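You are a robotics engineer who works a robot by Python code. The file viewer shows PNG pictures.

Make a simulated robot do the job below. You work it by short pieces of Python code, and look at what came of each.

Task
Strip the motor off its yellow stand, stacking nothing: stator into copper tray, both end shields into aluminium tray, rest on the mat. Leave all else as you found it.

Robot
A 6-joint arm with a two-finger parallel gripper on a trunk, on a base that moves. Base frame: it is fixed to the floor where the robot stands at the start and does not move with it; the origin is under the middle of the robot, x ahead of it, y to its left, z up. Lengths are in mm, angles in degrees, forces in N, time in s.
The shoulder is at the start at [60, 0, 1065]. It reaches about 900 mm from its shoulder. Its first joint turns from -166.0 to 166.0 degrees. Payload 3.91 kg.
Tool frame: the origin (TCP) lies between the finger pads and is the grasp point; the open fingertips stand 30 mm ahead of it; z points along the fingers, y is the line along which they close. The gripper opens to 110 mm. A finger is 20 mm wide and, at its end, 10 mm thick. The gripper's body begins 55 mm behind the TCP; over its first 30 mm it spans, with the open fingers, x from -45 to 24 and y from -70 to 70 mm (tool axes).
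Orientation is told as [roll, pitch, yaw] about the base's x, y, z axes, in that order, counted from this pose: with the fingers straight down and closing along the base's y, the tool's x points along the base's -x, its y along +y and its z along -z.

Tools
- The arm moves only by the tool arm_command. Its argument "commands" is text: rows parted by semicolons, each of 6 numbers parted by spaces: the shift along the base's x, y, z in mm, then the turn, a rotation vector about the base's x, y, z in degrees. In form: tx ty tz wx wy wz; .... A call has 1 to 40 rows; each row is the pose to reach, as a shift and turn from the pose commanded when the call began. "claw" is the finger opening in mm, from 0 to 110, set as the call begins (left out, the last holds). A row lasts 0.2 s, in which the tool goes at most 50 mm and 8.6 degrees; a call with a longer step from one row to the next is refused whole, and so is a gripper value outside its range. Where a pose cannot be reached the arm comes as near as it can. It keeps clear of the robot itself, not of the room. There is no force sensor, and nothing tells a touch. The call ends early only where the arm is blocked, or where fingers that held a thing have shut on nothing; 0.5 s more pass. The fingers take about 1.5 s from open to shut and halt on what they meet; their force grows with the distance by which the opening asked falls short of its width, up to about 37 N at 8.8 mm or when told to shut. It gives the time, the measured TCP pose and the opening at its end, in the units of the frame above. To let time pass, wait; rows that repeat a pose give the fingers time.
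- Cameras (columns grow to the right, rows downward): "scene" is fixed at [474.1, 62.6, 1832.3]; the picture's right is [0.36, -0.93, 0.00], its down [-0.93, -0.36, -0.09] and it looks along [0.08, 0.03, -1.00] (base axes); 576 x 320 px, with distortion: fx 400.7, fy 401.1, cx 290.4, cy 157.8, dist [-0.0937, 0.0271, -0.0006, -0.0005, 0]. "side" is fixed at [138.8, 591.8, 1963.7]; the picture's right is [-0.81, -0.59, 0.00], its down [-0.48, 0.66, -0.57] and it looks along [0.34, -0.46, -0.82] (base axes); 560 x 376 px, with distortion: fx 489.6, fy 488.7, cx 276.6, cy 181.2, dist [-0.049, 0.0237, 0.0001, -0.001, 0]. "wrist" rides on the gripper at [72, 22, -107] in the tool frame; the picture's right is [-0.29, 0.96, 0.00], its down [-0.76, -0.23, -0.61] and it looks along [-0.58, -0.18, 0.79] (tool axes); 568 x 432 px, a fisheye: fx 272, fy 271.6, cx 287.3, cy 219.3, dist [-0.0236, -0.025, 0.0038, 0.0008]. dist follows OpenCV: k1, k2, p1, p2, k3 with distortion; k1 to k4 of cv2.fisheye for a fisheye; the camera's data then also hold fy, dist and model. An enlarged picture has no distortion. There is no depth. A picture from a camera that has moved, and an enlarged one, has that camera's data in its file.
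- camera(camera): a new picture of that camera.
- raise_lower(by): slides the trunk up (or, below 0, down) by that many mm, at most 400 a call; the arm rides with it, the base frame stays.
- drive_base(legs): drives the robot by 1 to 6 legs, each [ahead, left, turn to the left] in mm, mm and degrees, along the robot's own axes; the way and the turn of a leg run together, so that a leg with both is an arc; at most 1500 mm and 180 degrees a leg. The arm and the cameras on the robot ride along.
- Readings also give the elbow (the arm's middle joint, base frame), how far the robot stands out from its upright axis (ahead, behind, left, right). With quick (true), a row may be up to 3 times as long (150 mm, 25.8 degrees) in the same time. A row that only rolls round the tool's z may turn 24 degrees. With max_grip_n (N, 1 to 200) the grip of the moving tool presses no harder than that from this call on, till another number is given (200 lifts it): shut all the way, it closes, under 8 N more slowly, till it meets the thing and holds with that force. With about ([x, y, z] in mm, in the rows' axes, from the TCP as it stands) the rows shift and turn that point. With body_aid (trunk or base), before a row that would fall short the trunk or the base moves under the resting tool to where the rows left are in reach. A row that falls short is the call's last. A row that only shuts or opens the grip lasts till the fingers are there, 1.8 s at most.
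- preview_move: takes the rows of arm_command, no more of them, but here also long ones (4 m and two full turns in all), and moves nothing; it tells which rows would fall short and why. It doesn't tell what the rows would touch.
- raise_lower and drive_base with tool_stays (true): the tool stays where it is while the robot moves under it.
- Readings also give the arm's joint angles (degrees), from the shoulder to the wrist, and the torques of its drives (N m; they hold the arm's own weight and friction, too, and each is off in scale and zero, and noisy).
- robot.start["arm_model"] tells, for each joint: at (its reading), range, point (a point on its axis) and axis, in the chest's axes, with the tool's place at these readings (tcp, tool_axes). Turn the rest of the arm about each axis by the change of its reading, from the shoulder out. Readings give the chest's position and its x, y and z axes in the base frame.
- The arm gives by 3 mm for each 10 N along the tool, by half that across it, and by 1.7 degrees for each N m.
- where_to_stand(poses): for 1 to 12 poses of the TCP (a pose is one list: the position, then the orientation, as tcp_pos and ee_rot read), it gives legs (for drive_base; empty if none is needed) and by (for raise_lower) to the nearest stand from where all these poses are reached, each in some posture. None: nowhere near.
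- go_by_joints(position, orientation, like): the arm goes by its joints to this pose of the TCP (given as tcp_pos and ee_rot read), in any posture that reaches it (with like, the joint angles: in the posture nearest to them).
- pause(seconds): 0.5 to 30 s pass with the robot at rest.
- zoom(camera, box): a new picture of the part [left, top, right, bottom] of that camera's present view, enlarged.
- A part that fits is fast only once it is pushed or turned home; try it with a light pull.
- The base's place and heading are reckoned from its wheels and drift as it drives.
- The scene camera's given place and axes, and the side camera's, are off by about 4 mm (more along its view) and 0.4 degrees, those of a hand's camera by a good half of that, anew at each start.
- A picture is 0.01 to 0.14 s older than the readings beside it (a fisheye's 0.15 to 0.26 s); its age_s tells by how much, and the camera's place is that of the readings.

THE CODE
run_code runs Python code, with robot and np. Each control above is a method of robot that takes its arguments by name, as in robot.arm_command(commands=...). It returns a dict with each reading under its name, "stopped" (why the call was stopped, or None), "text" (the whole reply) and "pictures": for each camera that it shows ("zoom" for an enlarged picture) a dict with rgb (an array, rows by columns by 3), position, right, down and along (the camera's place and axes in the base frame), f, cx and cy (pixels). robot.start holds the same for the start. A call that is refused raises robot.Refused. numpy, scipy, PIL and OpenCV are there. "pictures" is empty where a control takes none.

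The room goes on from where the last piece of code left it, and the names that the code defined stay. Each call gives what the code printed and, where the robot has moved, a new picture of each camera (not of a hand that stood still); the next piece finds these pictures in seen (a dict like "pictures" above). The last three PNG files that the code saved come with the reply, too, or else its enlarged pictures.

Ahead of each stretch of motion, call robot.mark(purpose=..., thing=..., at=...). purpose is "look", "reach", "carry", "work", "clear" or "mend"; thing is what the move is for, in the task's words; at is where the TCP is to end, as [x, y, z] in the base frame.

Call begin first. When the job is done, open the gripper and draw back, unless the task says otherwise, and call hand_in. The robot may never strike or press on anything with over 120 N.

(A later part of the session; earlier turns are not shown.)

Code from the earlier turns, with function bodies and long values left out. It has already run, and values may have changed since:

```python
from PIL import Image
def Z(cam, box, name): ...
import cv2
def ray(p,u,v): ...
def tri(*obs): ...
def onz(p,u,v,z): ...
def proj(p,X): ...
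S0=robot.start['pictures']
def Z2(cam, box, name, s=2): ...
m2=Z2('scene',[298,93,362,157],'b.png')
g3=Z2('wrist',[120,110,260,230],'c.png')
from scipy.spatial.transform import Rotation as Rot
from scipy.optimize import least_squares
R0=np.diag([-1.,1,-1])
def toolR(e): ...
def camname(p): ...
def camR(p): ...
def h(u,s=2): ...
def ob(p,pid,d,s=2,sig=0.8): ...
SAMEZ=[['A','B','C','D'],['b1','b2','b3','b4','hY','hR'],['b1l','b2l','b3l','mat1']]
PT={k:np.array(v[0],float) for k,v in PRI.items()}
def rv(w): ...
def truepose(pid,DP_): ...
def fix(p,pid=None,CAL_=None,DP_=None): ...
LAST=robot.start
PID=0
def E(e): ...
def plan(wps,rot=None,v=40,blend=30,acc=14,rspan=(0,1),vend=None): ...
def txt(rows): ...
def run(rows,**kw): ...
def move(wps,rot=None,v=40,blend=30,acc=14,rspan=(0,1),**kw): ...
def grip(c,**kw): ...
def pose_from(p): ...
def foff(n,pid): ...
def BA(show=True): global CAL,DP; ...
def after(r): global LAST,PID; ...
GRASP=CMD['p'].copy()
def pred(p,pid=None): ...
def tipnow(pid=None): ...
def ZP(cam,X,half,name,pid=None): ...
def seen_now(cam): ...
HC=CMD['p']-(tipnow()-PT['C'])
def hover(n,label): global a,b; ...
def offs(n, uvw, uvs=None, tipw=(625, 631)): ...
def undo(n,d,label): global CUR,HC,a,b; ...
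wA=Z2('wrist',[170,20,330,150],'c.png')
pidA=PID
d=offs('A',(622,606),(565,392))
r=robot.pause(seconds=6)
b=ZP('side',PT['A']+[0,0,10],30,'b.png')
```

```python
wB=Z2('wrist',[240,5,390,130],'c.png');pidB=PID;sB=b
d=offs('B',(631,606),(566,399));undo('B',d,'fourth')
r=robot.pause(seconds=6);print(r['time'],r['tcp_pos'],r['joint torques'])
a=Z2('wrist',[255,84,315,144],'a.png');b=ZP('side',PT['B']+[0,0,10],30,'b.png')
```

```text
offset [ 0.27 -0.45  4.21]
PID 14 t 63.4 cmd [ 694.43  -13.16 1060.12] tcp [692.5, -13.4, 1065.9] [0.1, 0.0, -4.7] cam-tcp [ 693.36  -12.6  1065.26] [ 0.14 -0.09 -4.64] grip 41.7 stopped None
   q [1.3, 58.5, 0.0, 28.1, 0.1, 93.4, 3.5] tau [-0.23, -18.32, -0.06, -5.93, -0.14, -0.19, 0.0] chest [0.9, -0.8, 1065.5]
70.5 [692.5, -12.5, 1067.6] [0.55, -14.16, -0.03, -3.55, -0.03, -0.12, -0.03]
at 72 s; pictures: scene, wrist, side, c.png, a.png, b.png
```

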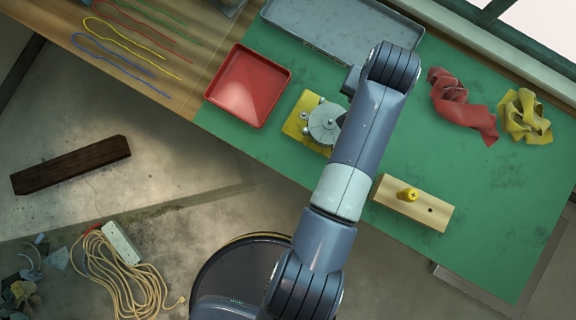

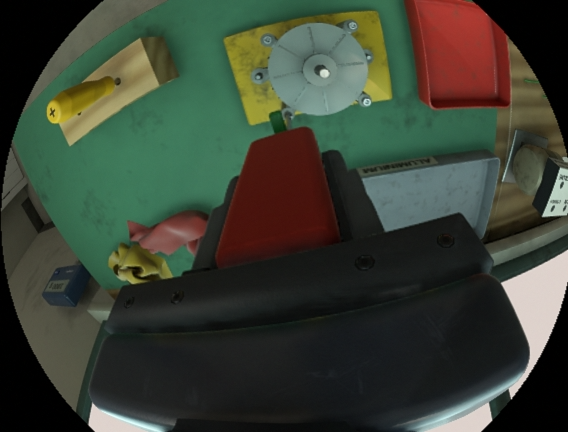

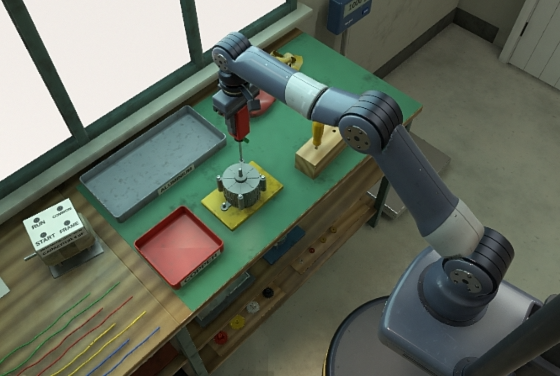

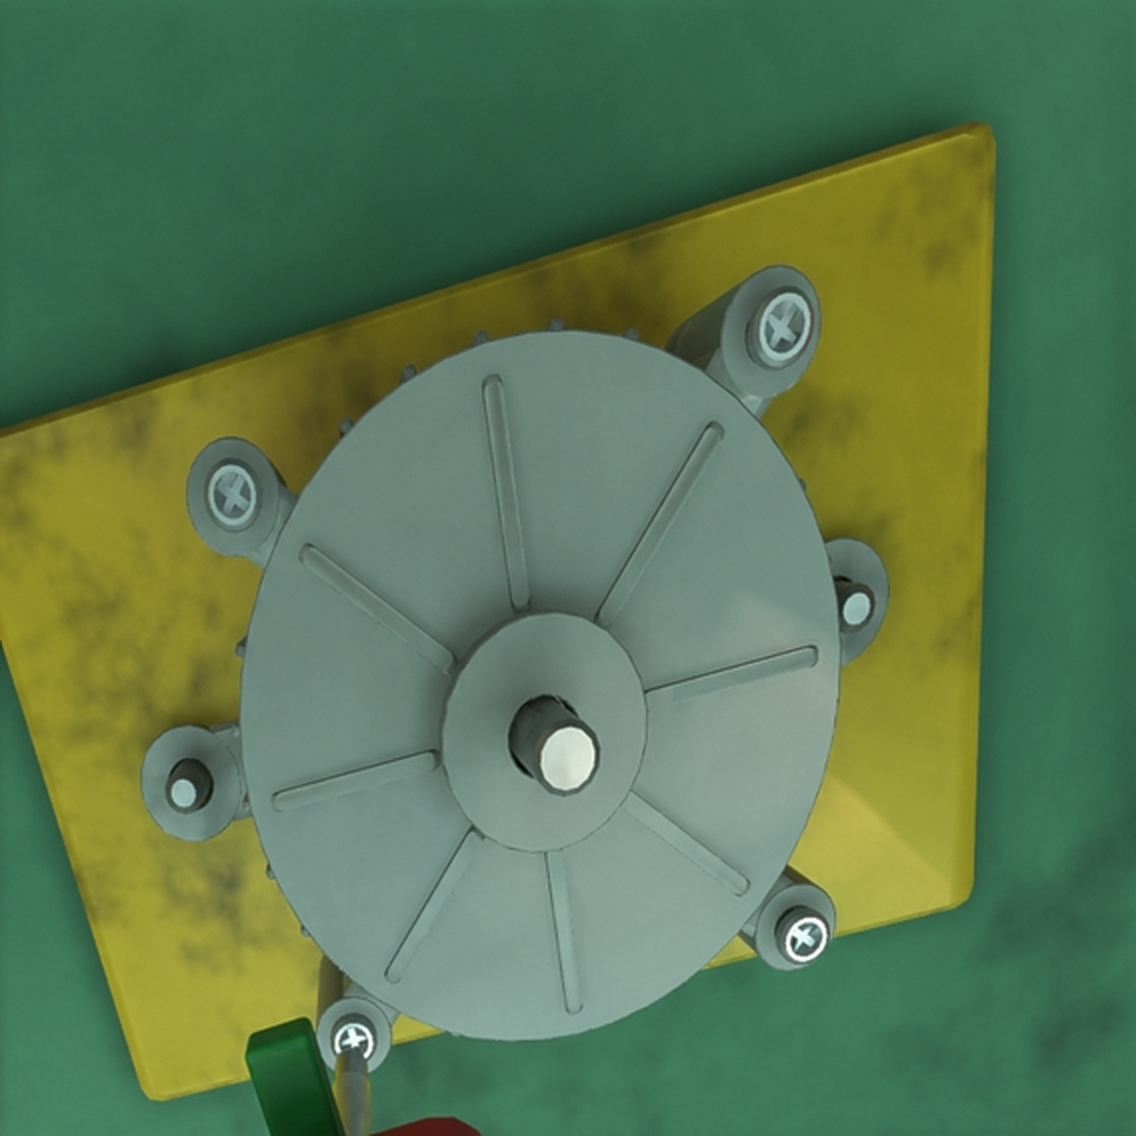

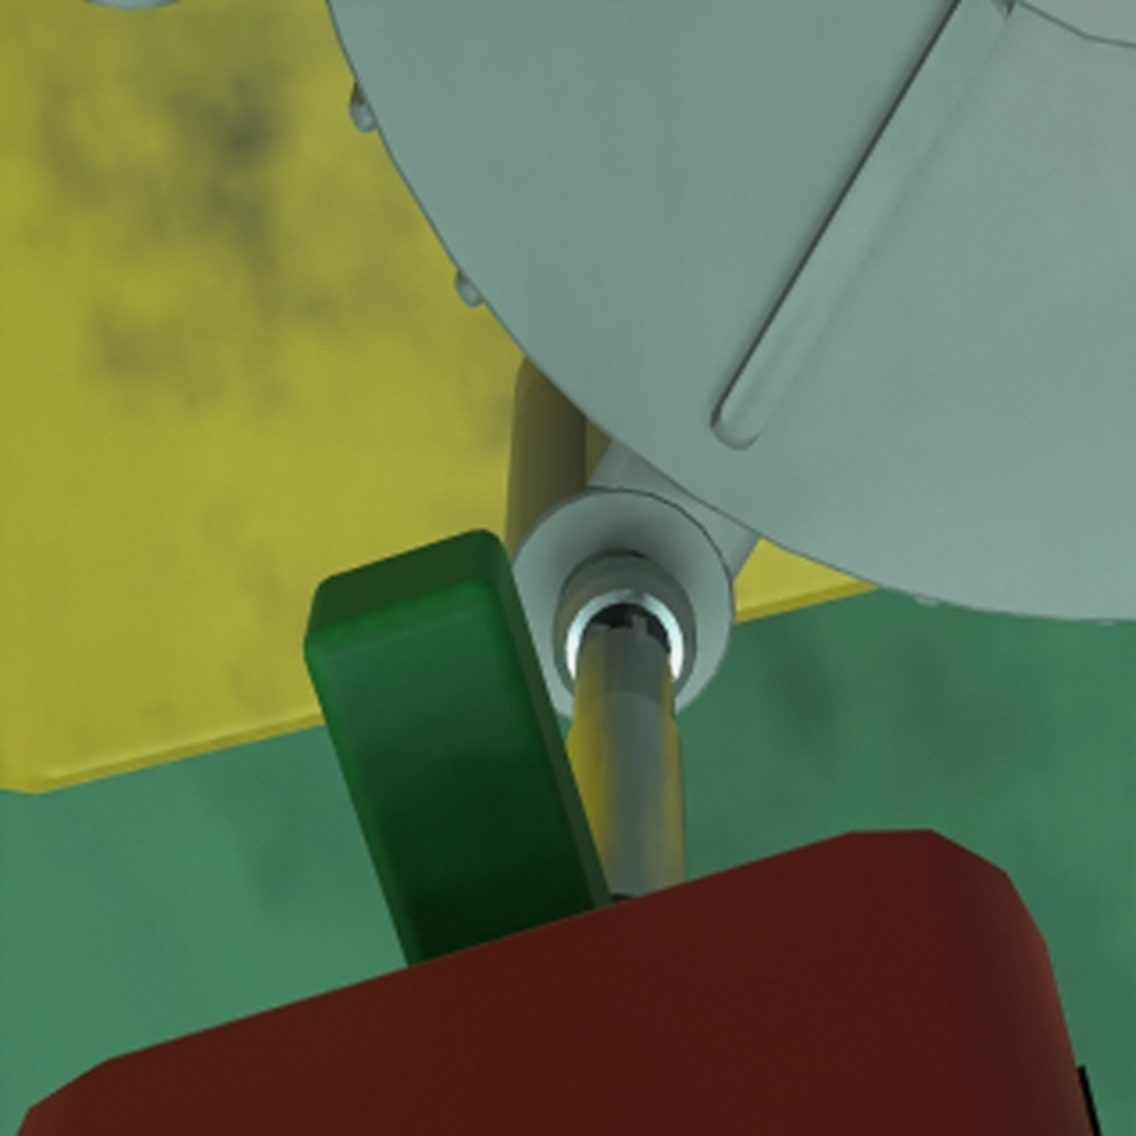

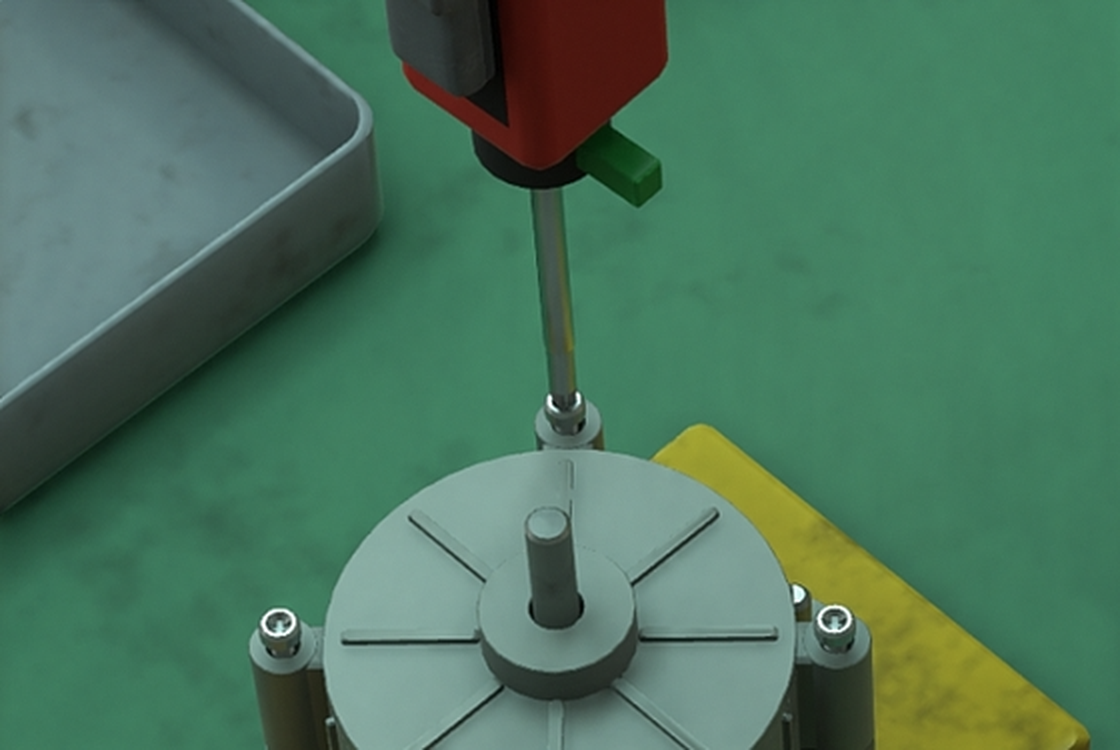

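```python
robot.mark(purpose='carry',thing='power screwdriver back to its block',at=GRASP.tolist())
r=move([HC+[0,0,26],[640,-215,1103],[553.6,-269.6,1092],[553.6,-269.6,1051]],blend=25)
a=Z2('wrist',[255,84,315,144],'a.png');b=ZP('side',PT['hR']+[0,0,10],30,'b.png');pred(a);pred(b)
c=ZP('scene',PT['shaft']-[0,0,30],32,'c.png');pred(c)
```

```text
PID 15 t 76.0 cmd [ 553.6 -269.6 1051. ] tcp [551.6, -271.9, 1050.4] [0.1, 0.1, -4.6] cam-tcp [ 552.7  -270.87 1050.1 ] [ 0.13  0.05 -4.69] grip 41.7 stopped None
   q [28.9, 44.8, 0.0, 55.2, 0.0, 80.1, -24.1] tau [0.52, -21.4, -0.09, -8.22, -0.01, 0.04, -0.01] chest [1.6, -0.8, 1064.8]
{'hR': (623, 591), 'p2': (1056, 957), 'p3': (955, 519), 'p4': (1079, 1014), 'T_tip': (625, 632)}
{'T_fl1': (612, 40), 'b4': (576, 215), 'hR': (562, 413), 'b1': (79, 686), 'b3': (813, 358), 'b3l': (776, 546), 'hY': (341, 627), 'p1': (518, 64), 'p2': (614, 122), 'p3': (583, 317), 'p4': (491, 261), 'yel': (373, 263), 'T_tip': (562, 394)}
{'A': (511, 97), 'B': (817, 269), 'C': (644, 572), 'D': (338, 398), 'pin1': (325, 238), 'shaft': (593, 304)}
at 76 s; pictures: scene, wrist, side, a.png, b.png, c.png
```

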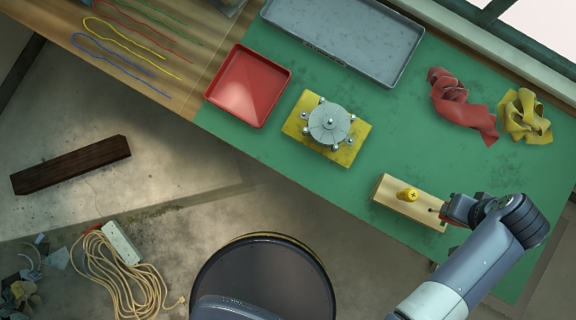

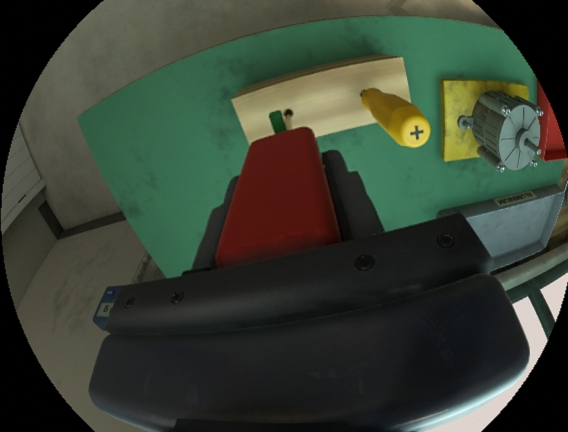

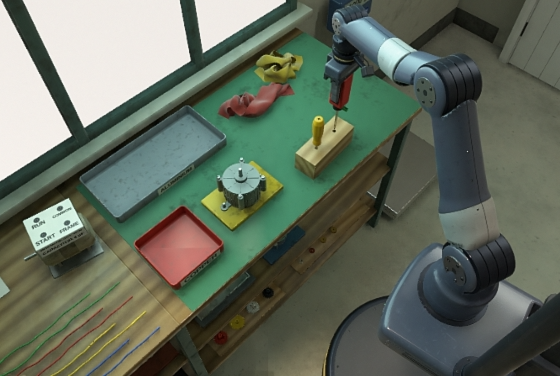

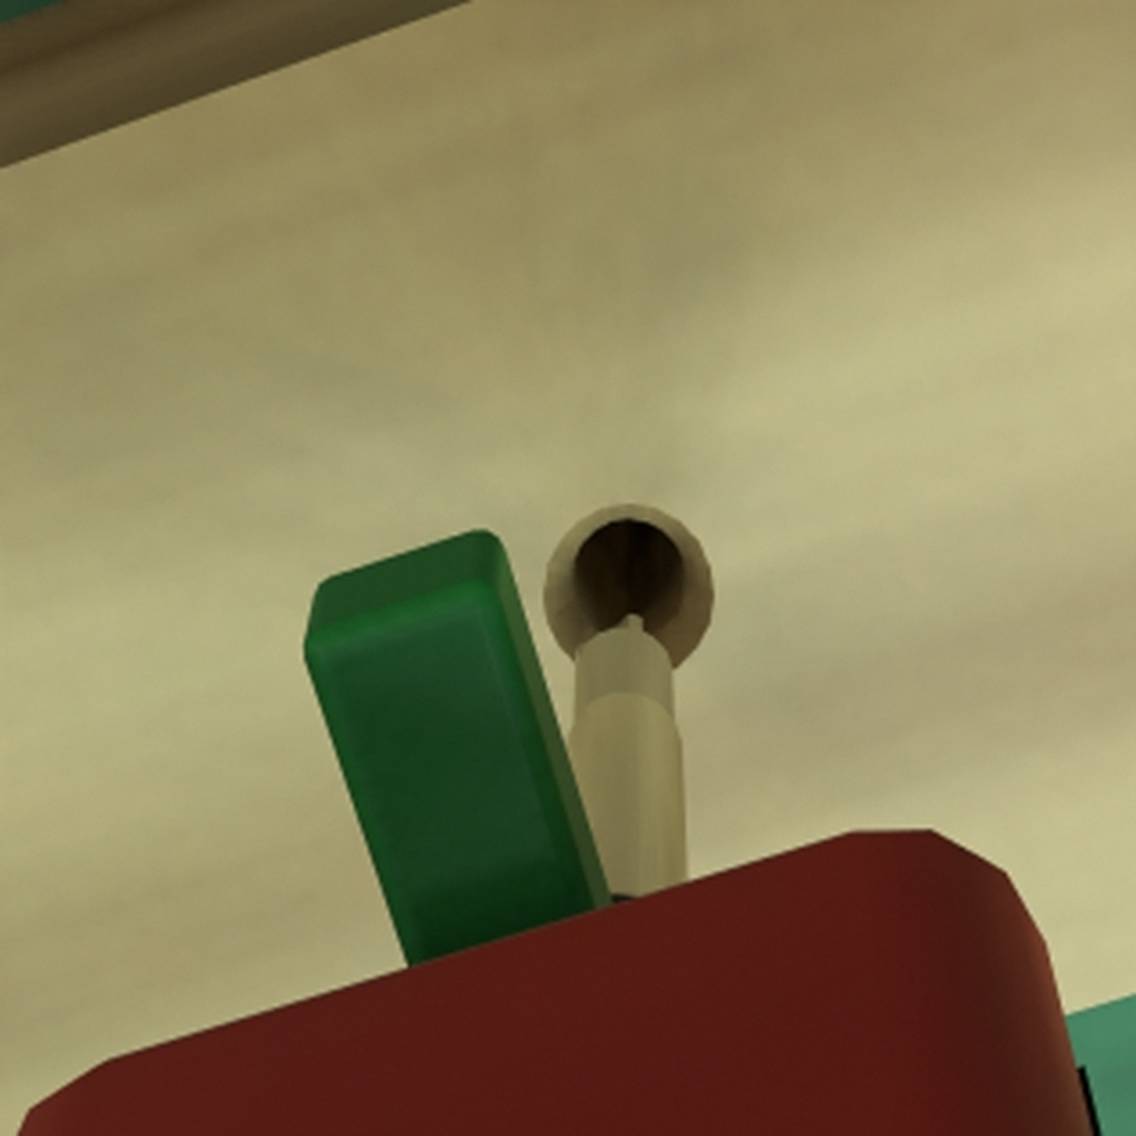

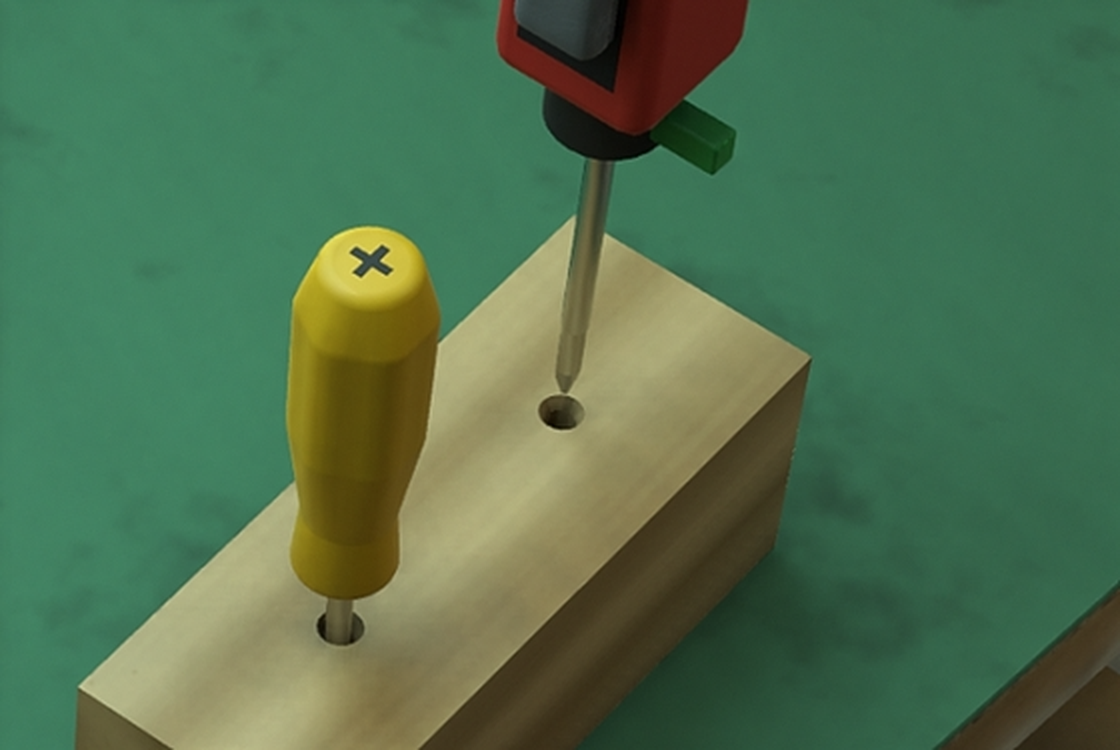

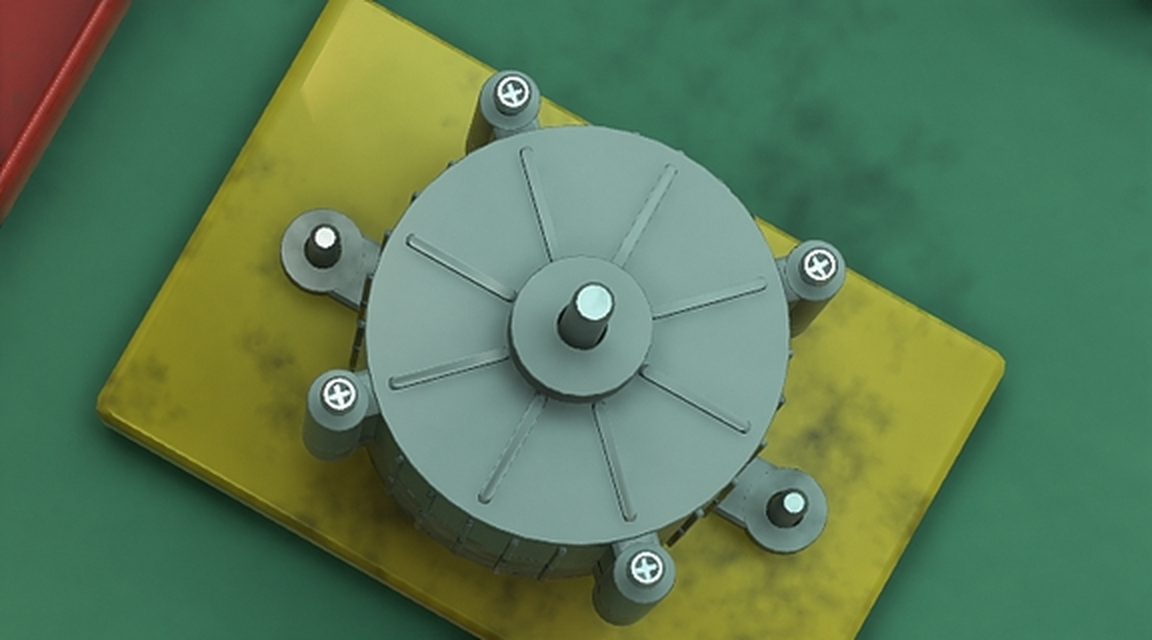

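```python
ob(a,15,dict(hR=(629,594),T_tip=(625,631)),sig=2);ob(b,15,dict(hR=(562,413),T_tip=(564,393)))
ob(c,15,dict(A2=(512,92),B2=(819,264),C2=(646,568),D2=(339,394),pin2=(793,502)));ob(m2,0,dict(pin2=(784,472)))
ob(wA,pidA,dict(A=(859,903),B=(453,1005),C2=(246,516),D2=(736,368),shaft=(539,766),pin1=(932,594)))
ob(wB,pidB,dict(A2=(806,939),B=(353,1041),C2=(233,494),D2=(785,327),shaft=(568,758),pin1=(857,608),pin2=(184,793)))
ob(sB,pidB,dict(A2=(279,623),C2=(835,621),T_tip=(566,399)))
SAMEZ.append(['A2','B2','C2','D2'])
r=move([[553.4,-269.2,1040],GRASP+[0,0,.2]],v=20,acc=7,blend=3)
robot.mark(purpose='clear',thing='power screwdriver',at=[553.4,-269.1,1075])
r=grip(60)
sM=Z2('side',[212,155,272,215],'a.png');sH=ZP('side',PT['hR']+[0,0,40],35,'b.png')
BA(['A2','B2','C2','D2','A','shaft','pin1','pin2','mat1','T_fl1','T_fr1','T_fl2','T_fr2'])
```

```text
PID 16 t 77.7 cmd [ 553.4 -269.1  980.2] tcp [552.3, -269.4, 981.0] [0.1, 0.1, -4.6] cam-tcp [ 552.1  -269.85  978.87] [ 0.05  0.09 -4.72] grip 41.7 stopped None
   q [28.8, 48.9, 0.0, 60.7, 0.0, 70.5, -24.1] tau [0.09, -21.95, -0.15, -7.36, -0.04, -0.01, 0.02] chest [1.7, -0.8, 1064.8]
PID 17 t 78.2 cmd [ 553.4 -269.1  980.2] tcp [551.9, -268.9, 981.4] [0.1, 0.1, -4.6] cam-tcp [ 551.66 -269.37  979.25] [ 0.03  0.11 -4.72] grip 60.0 stopped None
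   q [28.8, 48.8, 0.0, 60.8, 0.0, 70.5, -24.0] tau [0.27, -19.66, -0.08, -6.72, -0.04, 0.12, 0.0] chest [1.5, -0.7, 1064.9]
rms 0.37653015380038213 []
scene [ 3.98  2.37 -6.76 -0.08 -0.17  0.07]
side [ 1.21  3.61 -0.38  0.18  0.13  0.14]
wrist [-0.05 -0.22  2.1   0.01 -0.13  0.08]
pose 5 [-0.06 -1.45 -0.19 -0.14 -0.01 -0.04] [ 609.95   -0.96 1071.92] [-0.01  0.01 -4.76] true-cmd [-1.41 -0.45 -0.63]
pose 11 [-0.35  1.13  0.02  0.16  0.04 -0.04] [ 705.66   69.55 1072.64] [ 0.16  0.12 -4.8 ] true-cmd [-1.41 -0.48 -0.17]
pose 13 [ 0.39 -0.31  0.37 -0.04 -0.05  0.02] [ 693.04  -13.77 1071.15] [ 0.05  0.01 -4.69] true-cmd [-1.66 -0.16 -0.18]
pose 15 [-0.25 -0.29  0.13 -0.03  0.02 -0.  ] [ 552.44 -271.16 1050.23] [ 0.1   0.07 -4.69] true-cmd [-1.16 -1.56 -0.77]
A [707.39  69.59 895.19] [0.81 0.85 1.29]
A2 [707.8   69.53 898.93] [0.83 0.85 1.33]
B2 [695.34 -13.42 898.93] [0.85 0.87 1.34]
C2 [612.09  -0.82 898.94] [0.7  0.79 1.32]
D2 [624.64  81.9  898.91] [0.74 0.83 1.33]
T_fl1 [ 9.84 55.85 29.79] [0.63 0.64 1.21]
T_fl2 [-9.67 55.83 30.01] [0.75 0.67 1.21]
T_fr1 [  9.88 -55.61  29.61] [0.57 0.72 1.09]
T_fr2 [ -9.42 -55.74  30.14] [0.62 0.71 1.06]
mat1 [ 406.49 -592.01  802.93] [1.02 1.49 1.41]
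pin1 [669.92 101.13 841.21] [0.85 0.89 1.46]
pin2 [650.01 -33.27 839.81] [0.98 0.94 4.53]
shaft [659.45  34.33 934.65] [0.7  0.78 1.26]
at 78 s; pictures: scene, wrist, side, a.png, b.png
```

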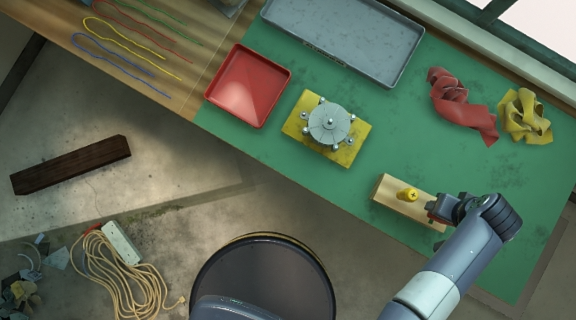

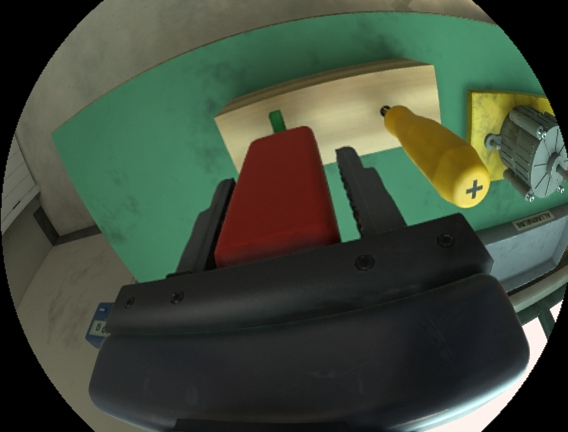

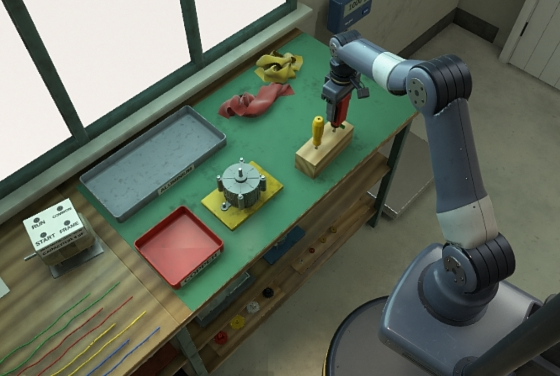

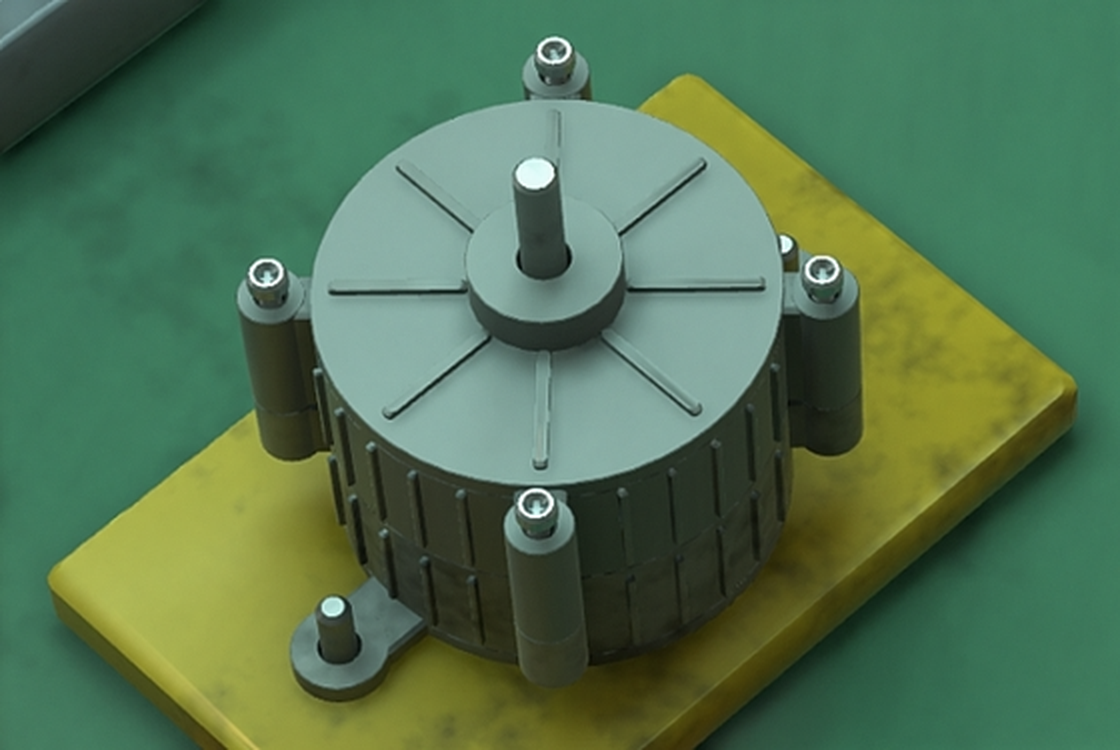

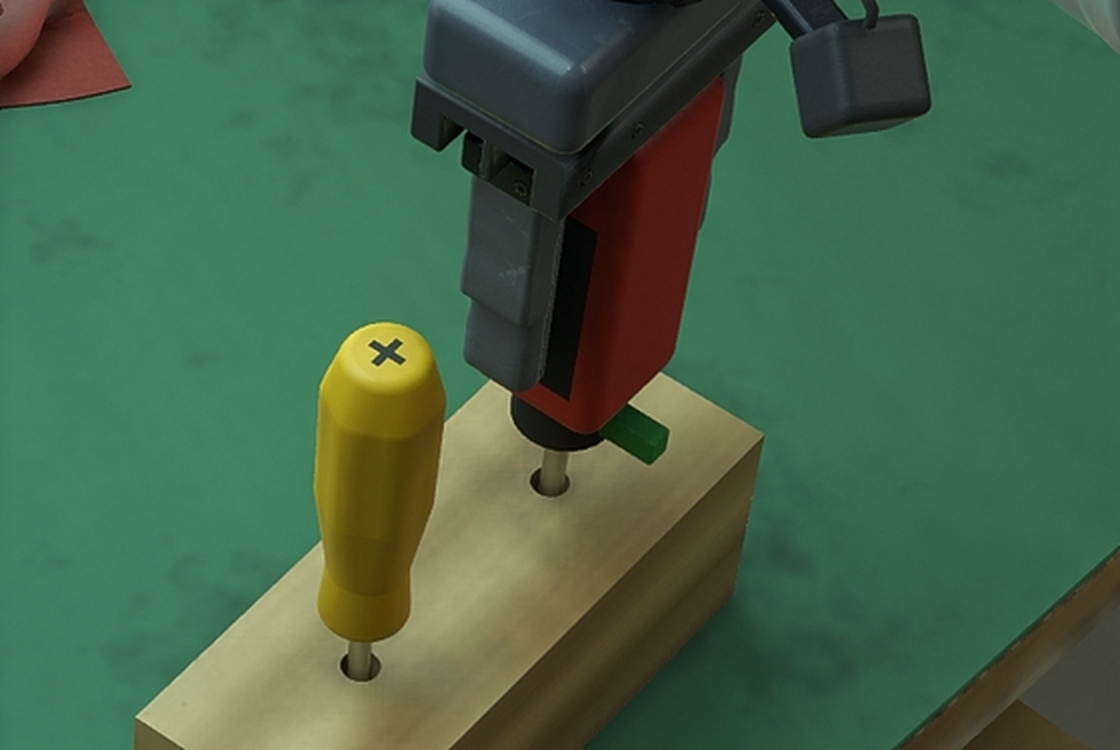

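```python
MC=np.mean([PT[n] for n in('A2','B2','C2','D2')],0)[:2];print(MC)
def T2(*o): return tri(*[(fix(p,pid),h(u),h(v)) for p,pid,u,v in o])
print('rib',T2((sM,0,332,288),(wB,pidB,742,887),(wA,pidA,799,865),(c,0,526,152)))
print('rib',T2((sM,0,541,463),(wB,pidB,715,430),(wA,pidA,697,456),(c,0,394,383)))
print('hub',T2((sM,0,545,258),(wB,pidB,545,732),(wA,pidA,571,729)))
print('earC',T2((sM,0,829,290),(wB,pidB,234,496),(wA,pidA,259,514)))
print('earD',T2((sM,0,539,525),(wB,pidB,771,332),(wA,pidA,738,366)))
def circ(cx,cy,z,r): t=np.linspace(0,2*np.pi,73);return np.c_[cx+r*np.cos(t),cy+r*np.sin(t),0*t+z]
def overlay(p,curves,name,pid=None,s=2):
    im=np.ascontiguousarray(np.array(Image.fromarray(p['rgb']).resize((p['rgb'].shape[1]*s,p['rgb'].shape[0]*s),Image.LANCZOS)))
    cols=[(255,0,0),(0,255,255),(255,0,255),(0,0,255),(255,128,0),(255,255,255)]
    for i,C in enumerate(curves):
        uv=(proj(fix(p,pid),C)+.5)*s-.5
        cv2.polylines(im,[np.round(uv*16).astype(np.int32)],False,cols[i%6],1,cv2.LINE_AA,4)
    Image.fromarray(im).save(name)
cs=[circ(*MC,894,50),circ(*MC,906,17),circ(*MC,855,50),circ(*MC,816,50)]
for n in('A2','C2','D2'): cs+=[circ(*PT[n][:2],891,7),circ(*PT[n][:2],895,4.3)]
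overlay(sM,cs,'a.png',s=3)
tS=Z2('scene',[190,0,440,140],'b.png');tD=Z2('side',[70,95,300,300],'c.png')
```

```text
[659.97  34.3 ]
rib (array([696.77,  61.49, 893.3 ]), array([0.23, 0.23, 0.13, 0.16]))
rib (array([632.42,  70.88, 893.81]), array([0.07, 0.11, 0.08, 0.2 ]))
hub (array([659.13,  34.59, 904.76]), array([0.13, 0.19, 0.22]))
earC (array([611.8 ,  -1.51, 891.07]), array([0.69, 0.59, 0.17]))
earD (array([624.34,  81.86, 890.74]), array([0.04, 0.07, 0.09]))
at 78 s; pictures: a.png, b.png, c.png
```

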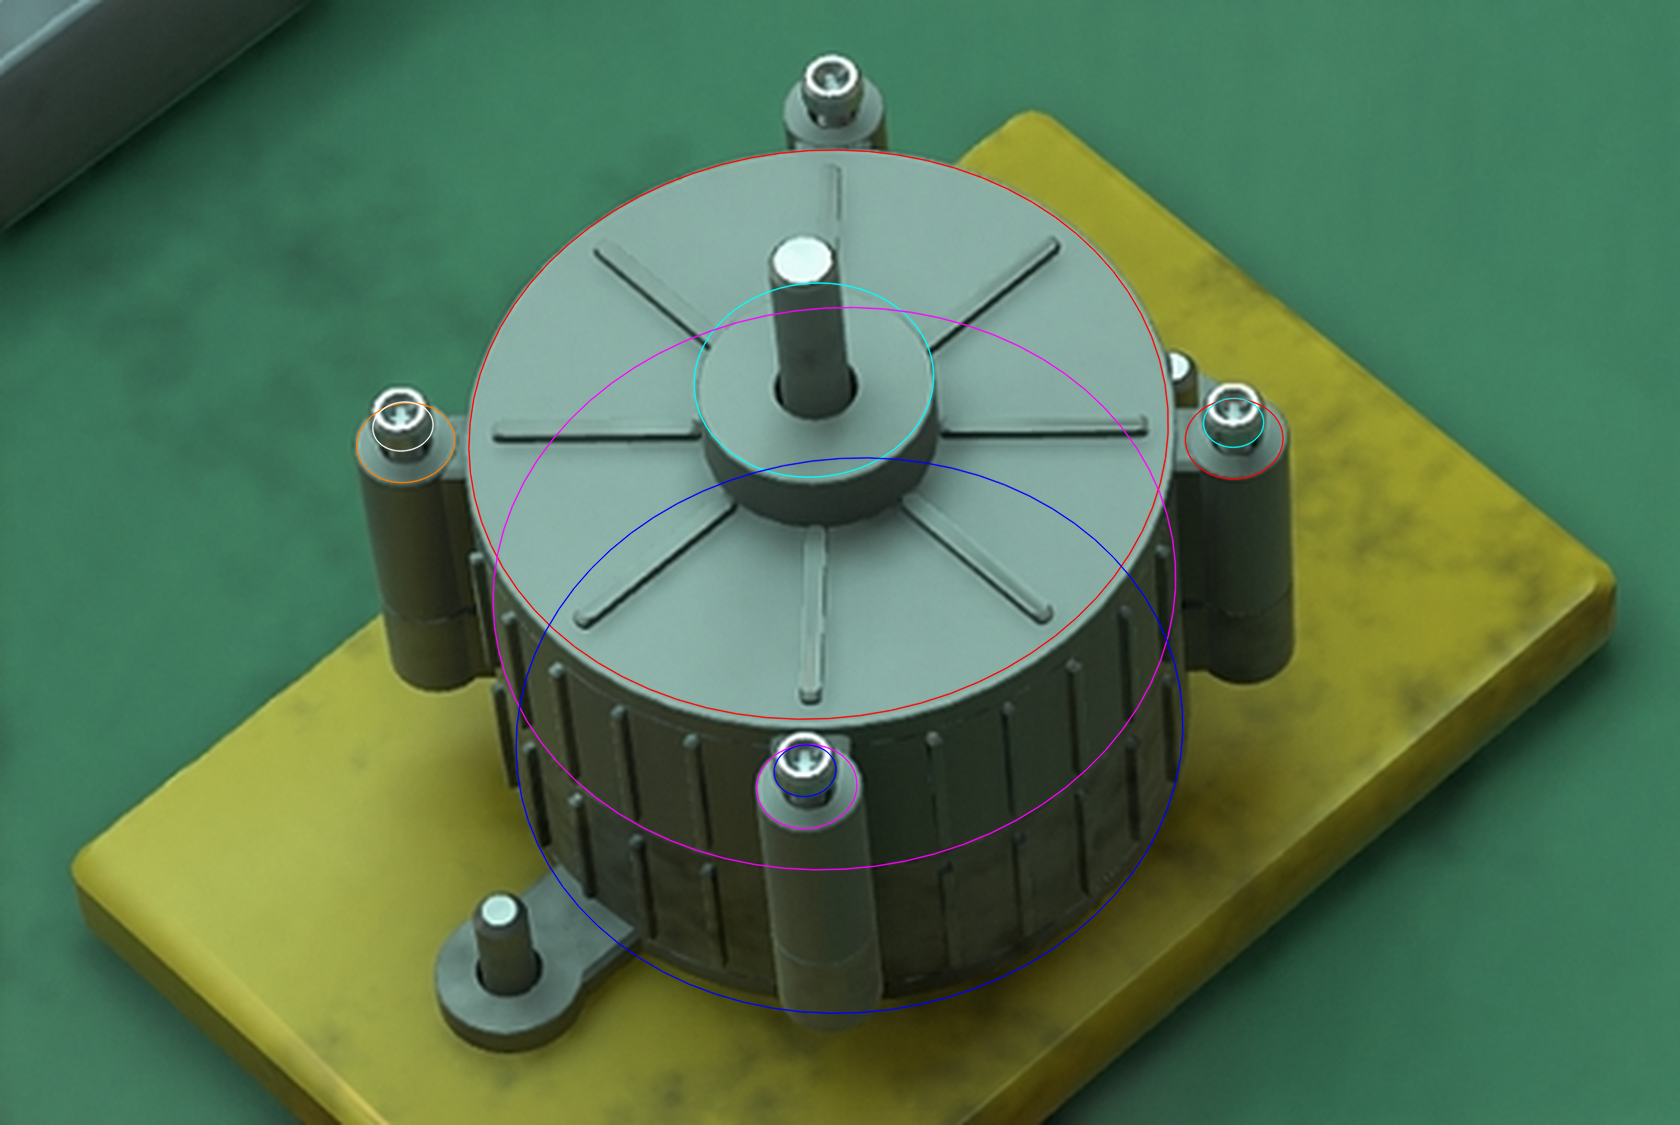

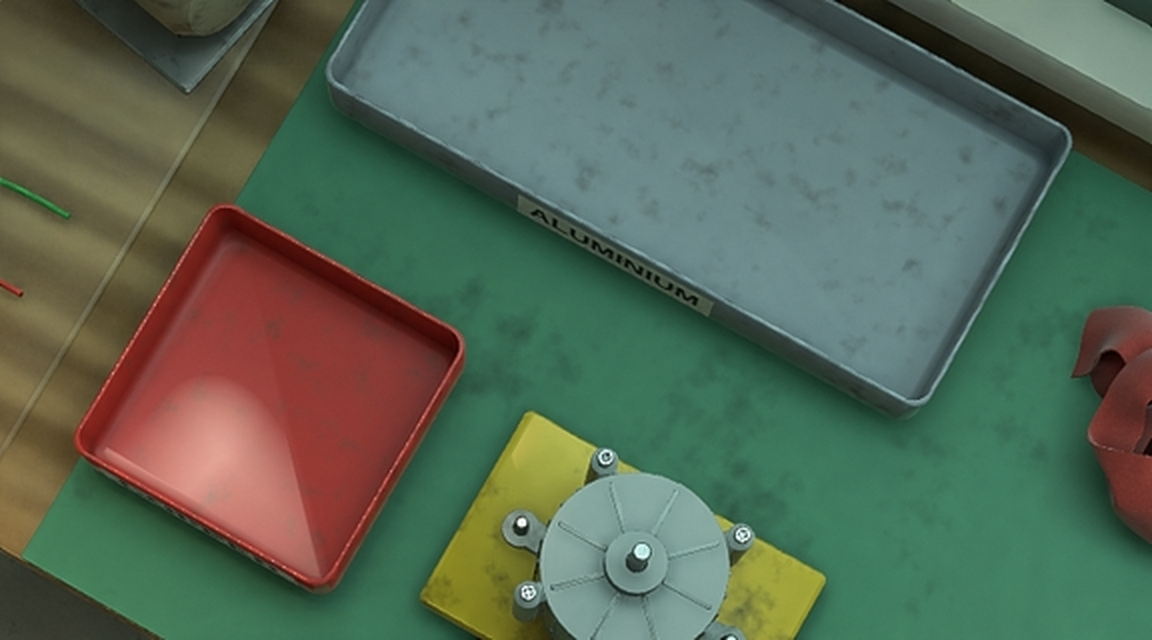

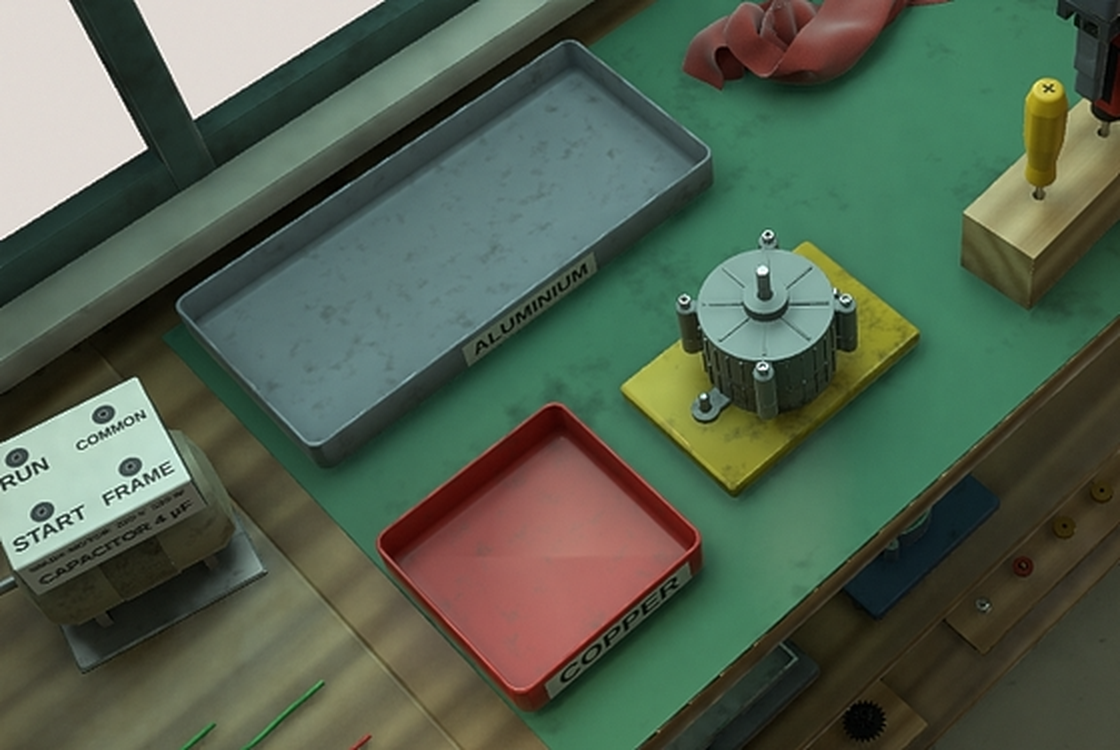

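```python
for n,u,v in [('al near-left',(329,81),(312,444)),('al near-right',(921,403),(711,153)),('al far-right',(1071,137),(569,41)),
  ('cu far-left',(221,207),(378,544)),('cu far-right',(463,342),(553,404)),('cu near-right',(324,588),(700,538)),('cu near-left',(78,446),(521,694))]:
    print(n,T2((tS,0,*u),(tD,0,*v)))
print('al far-left',onz(fix(tD),h(177),h(303),838))
print('mat',onz(fix(tS),h(22),h(558),803),onz(fix(tD),h(163),h(336),803))
print('leg foot',onz(fix(g3,0),h(892),h(92),0),onz(fix(g3,0),h(932),h(87),0))
for z in (100,150,200,250): print('shelf',z,onz(fix(g3,0),h(897),h(151),z))
for z in (400,450,500): print('shelf2',z,onz(fix(g3,0),h(760),h(303),z))
sc=fix(S0['scene'])
for u in [(428,75),(430,100),(445,120),(480,132),(490,147),(499,135),(500,115),(520,142)]: print('rag',onz(sc,*u,810))
s_=Z2('side',[150,190,470,376],'a.png')
```

```text
al near-left (array([874.55, 301.07, 840.28]), array([2.55, 2.55]))
al near-right (array([816.87, -85.93, 841.63]), array([0., 0.]))
al far-right (array([ 997.48, -113.07,  839.62]), array([0.76, 0.76]))
cu far-left (array([780.48, 331.04, 836.77]), array([0.04, 0.04]))
cu far-right (array([756.81, 171.33, 839.73]), array([1.03, 1.03]))
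cu near-right (array([595.72, 193.28, 839.9 ]), array([1.59, 1.59]))
cu near-left (array([620.25, 354.8 , 836.92]), array([0.35, 0.35]))
al far-left [1058.18  273.96  838.  ]
mat [550.87 369.86 803.  ] [1070.97  292.09  803.  ]
leg foot [ 424.36 -594.25    0.  ] [ 429.33 -567.83    0.  ]
shelf 100 [ 444.82 -579.04  100.  ]
shelf 150 [ 438.26 -565.26  150.  ]
shelf 200 [ 431.71 -551.48  200.  ]
shelf 250 [ 425.15 -537.7   250.  ]
shelf2 400 [ 447.12 -587.41  400.  ]
shelf2 450 [ 438.02 -568.08  450.  ]
shelf2 500 [ 428.92 -548.74  500.  ]
rag [ 894.39 -167.8   810.  ]
rag [ 832.14 -194.9   810.  ]
rag [ 796.4  -250.06  810.  ]
rag [ 801.18 -349.16  810.  ]
rag [ 773.39 -387.55  810.  ]
rag [ 812.86 -400.57  810.  ]
rag [ 865.06 -386.29  810.  ]
rag [ 816.54 -461.09  810.  ]
at 78 s; pictures: a.png
```

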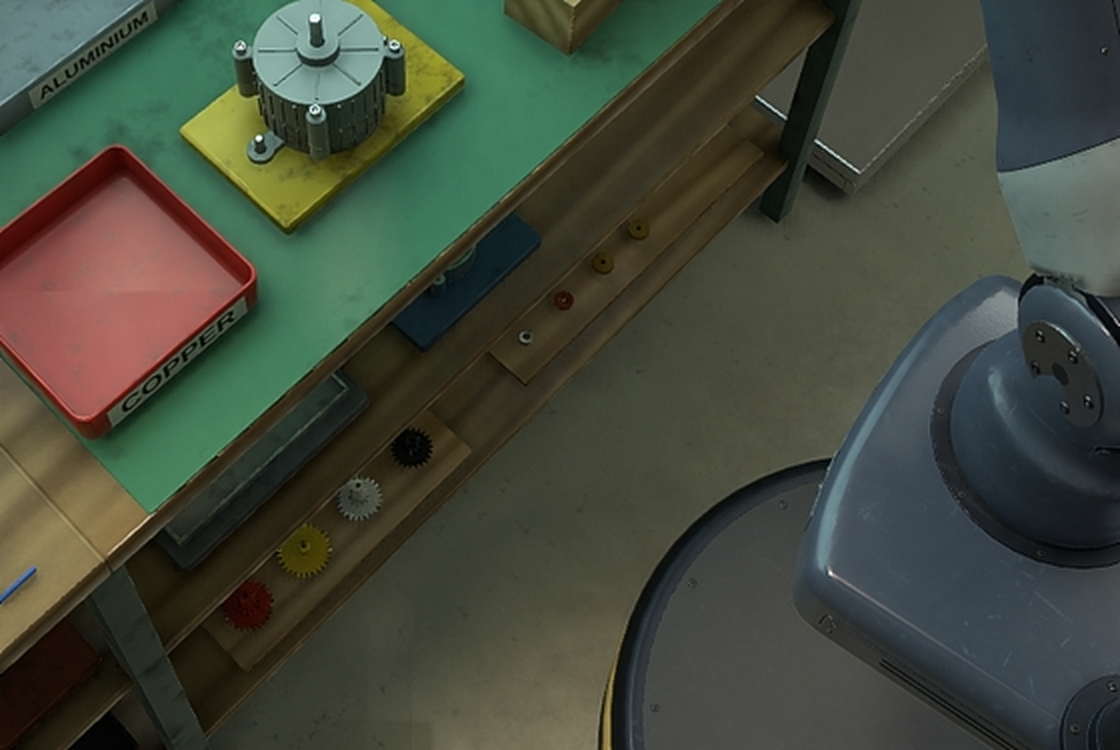

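```python
fl=Z2('scene',[60,200,260,320],'a.png')
for u in [(184,299),(170,285),(160,265),(143,258),(130,150),(168,310)]:
    X=onz(sc,*u,15);s=np.linspace(0,1,30)[:,None]*np.array([191,163]);print(X,np.linalg.norm(s-X[:2],axis=1).min())
AM=robot.start['arm_model'];JI=[0,1,3,4,5,6]
def fk(q):
    R=np.eye(3);t=np.zeros(3)
    for k,j in enumerate(JI):
        Q=rv(np.array(AM['axis'][j])*(q[k]-AM['at'][j]));p=np.array(AM['point'][j])
        t=t+R@(p-Q@p);R=R@Q
    return t+R@AM['tcp'],R@np.array(AM['tool_axes']).T
def ik(p,Rr,q0,chest):
    Rt=E(Rr).as_matrix()@R0
    def f(q):
        t,R=fk(q);return np.r_[t+chest-p,200*Rot.from_matrix(R@Rt.T).as_rotvec()]
    s=least_squares(f,q0);return s.x,np.linalg.norm(s.fun)
def TR(yaw,tilt): return Rot.from_euler('xyz',[0,-tilt,yaw],degrees=True)   # tilt>0: fingers point away, camera low
print(TR(0,40).as_matrix()@R0)
def tcp_for(X,rot,pt): return np.array(X,float)-E(rot).as_matrix()@R0@np.array(pt,float)
def sim(poses,chest,q=None):
    q=np.array(LAST['joint angles'])[JI] if q is None else q
    p0,R_=fk(q);p0=p0+chest;r0=Rot.from_matrix(R_@R0.T)
    for n,p,r in poses:
        w=(E(r)*r0.inv()).as_rotvec();qs=[];em=0
        for f in np.linspace(0,1,16)[1:]:
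            q,e=ik(p0+(p-p0)*f,Rot.from_rotvec(w*f)*r0,q,chest);qs.append(q);em=max(em,e)
        qs=np.array(qs);print(n,np.round(q),'min',np.round(qs.min(0)),'max',np.round(qs.max(0)),'err %.1f'%em,'turn %.0f'%np.degrees(np.linalg.norm(w)));p0=np.array(p,float);r0=E(r)
CORN=[10,0,30]
YAW={'A2':36.4,'B2':-53.5,'C2':36.4,'D2':-53.5}
ps=[]
for n,xy,y in [('B2',(700,-200),-10),('C2',(700,-170),10),('A2',(700,-140),10),('D2',(700,-110),-10)]:
    ps+=[(n,tcp_for([*PT[n][:2],892],TR(YAW[n],40),CORN),TR(YAW[n],40)),('lay',tcp_for([*xy,816],TR(y,-33),CORN),TR(y,-33))]
sim(ps,np.array([191,163,1064.5]))
```

```text
[-150.58  335.99   15.  ] 353.3195564061198
[-116.47  418.72   15.  ] 394.11475058419876
[-50.39 495.07  15.  ] 410.5339959577435
[-51.  580.1  15. ] 482.22193571534694
[382.57 828.71  15.  ] 692.7220828209496
[-224.47  385.54   15.  ] 438.9779904063173
[[-0.77  0.    0.64]
 [ 0.    1.    0.  ]
 [-0.64  0.   -0.77]]
B2 [ 10.  38. 108. -83.  27. 118.] min [ 10.  36.  65. -83.  21. -20.] max [ 28.  47. 108.  -0.  65. 118.] err 0.0 turn 62
lay [ 34.  99.  -9. -15. 120. -27.] min [ 13.  38.  -9. -70.  23. -27.] max [ 34.  99. 105.  -8. 120. 100.] err 0.0 turn 83
C2 [  45.   36.  111.   62.   46. -131.] min [  34.   36.   22.  -11.   42. -131.] max [ 45.  83. 111.  62. 101. -26.] err 0.0 turn 85
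lay [ 28.  81.  29. -20.  97. -36.] min [  28.   37.   29.  -20.   41. -122.] max [ 44.  81. 108.  55.  97. -36.] err 0.0 turn 77
A2 [  28.   39.  104.   68.   39. -120.] min [  27.   39.   38.  -17.   38. -120.] max [ 28.  76. 104.  68.  89. -36.] err 0.0 turn 77
lay [ 26.  78.  35. -19.  94. -32.] min [  25.   40.   35.  -19.   37. -109.] max [ 27.  78. 101.  59.  94. -32.] err 0.0 turn 77
D2 [ -7.  31. 121. -83.  34. 135.] min [ -7.  31.  45. -83.  24. -26.] max [ 25.  73. 121. -13.  87. 135.] err 0.0 turn 94
lay [ 27.  80.  32.  -9. 100. -16.] min [ -2.  32.  32. -77.  25. -16.] max [ 27.  80. 119.  -7. 100. 122.] err 0.0 turn 83
at 78 s; pictures: a.png
```

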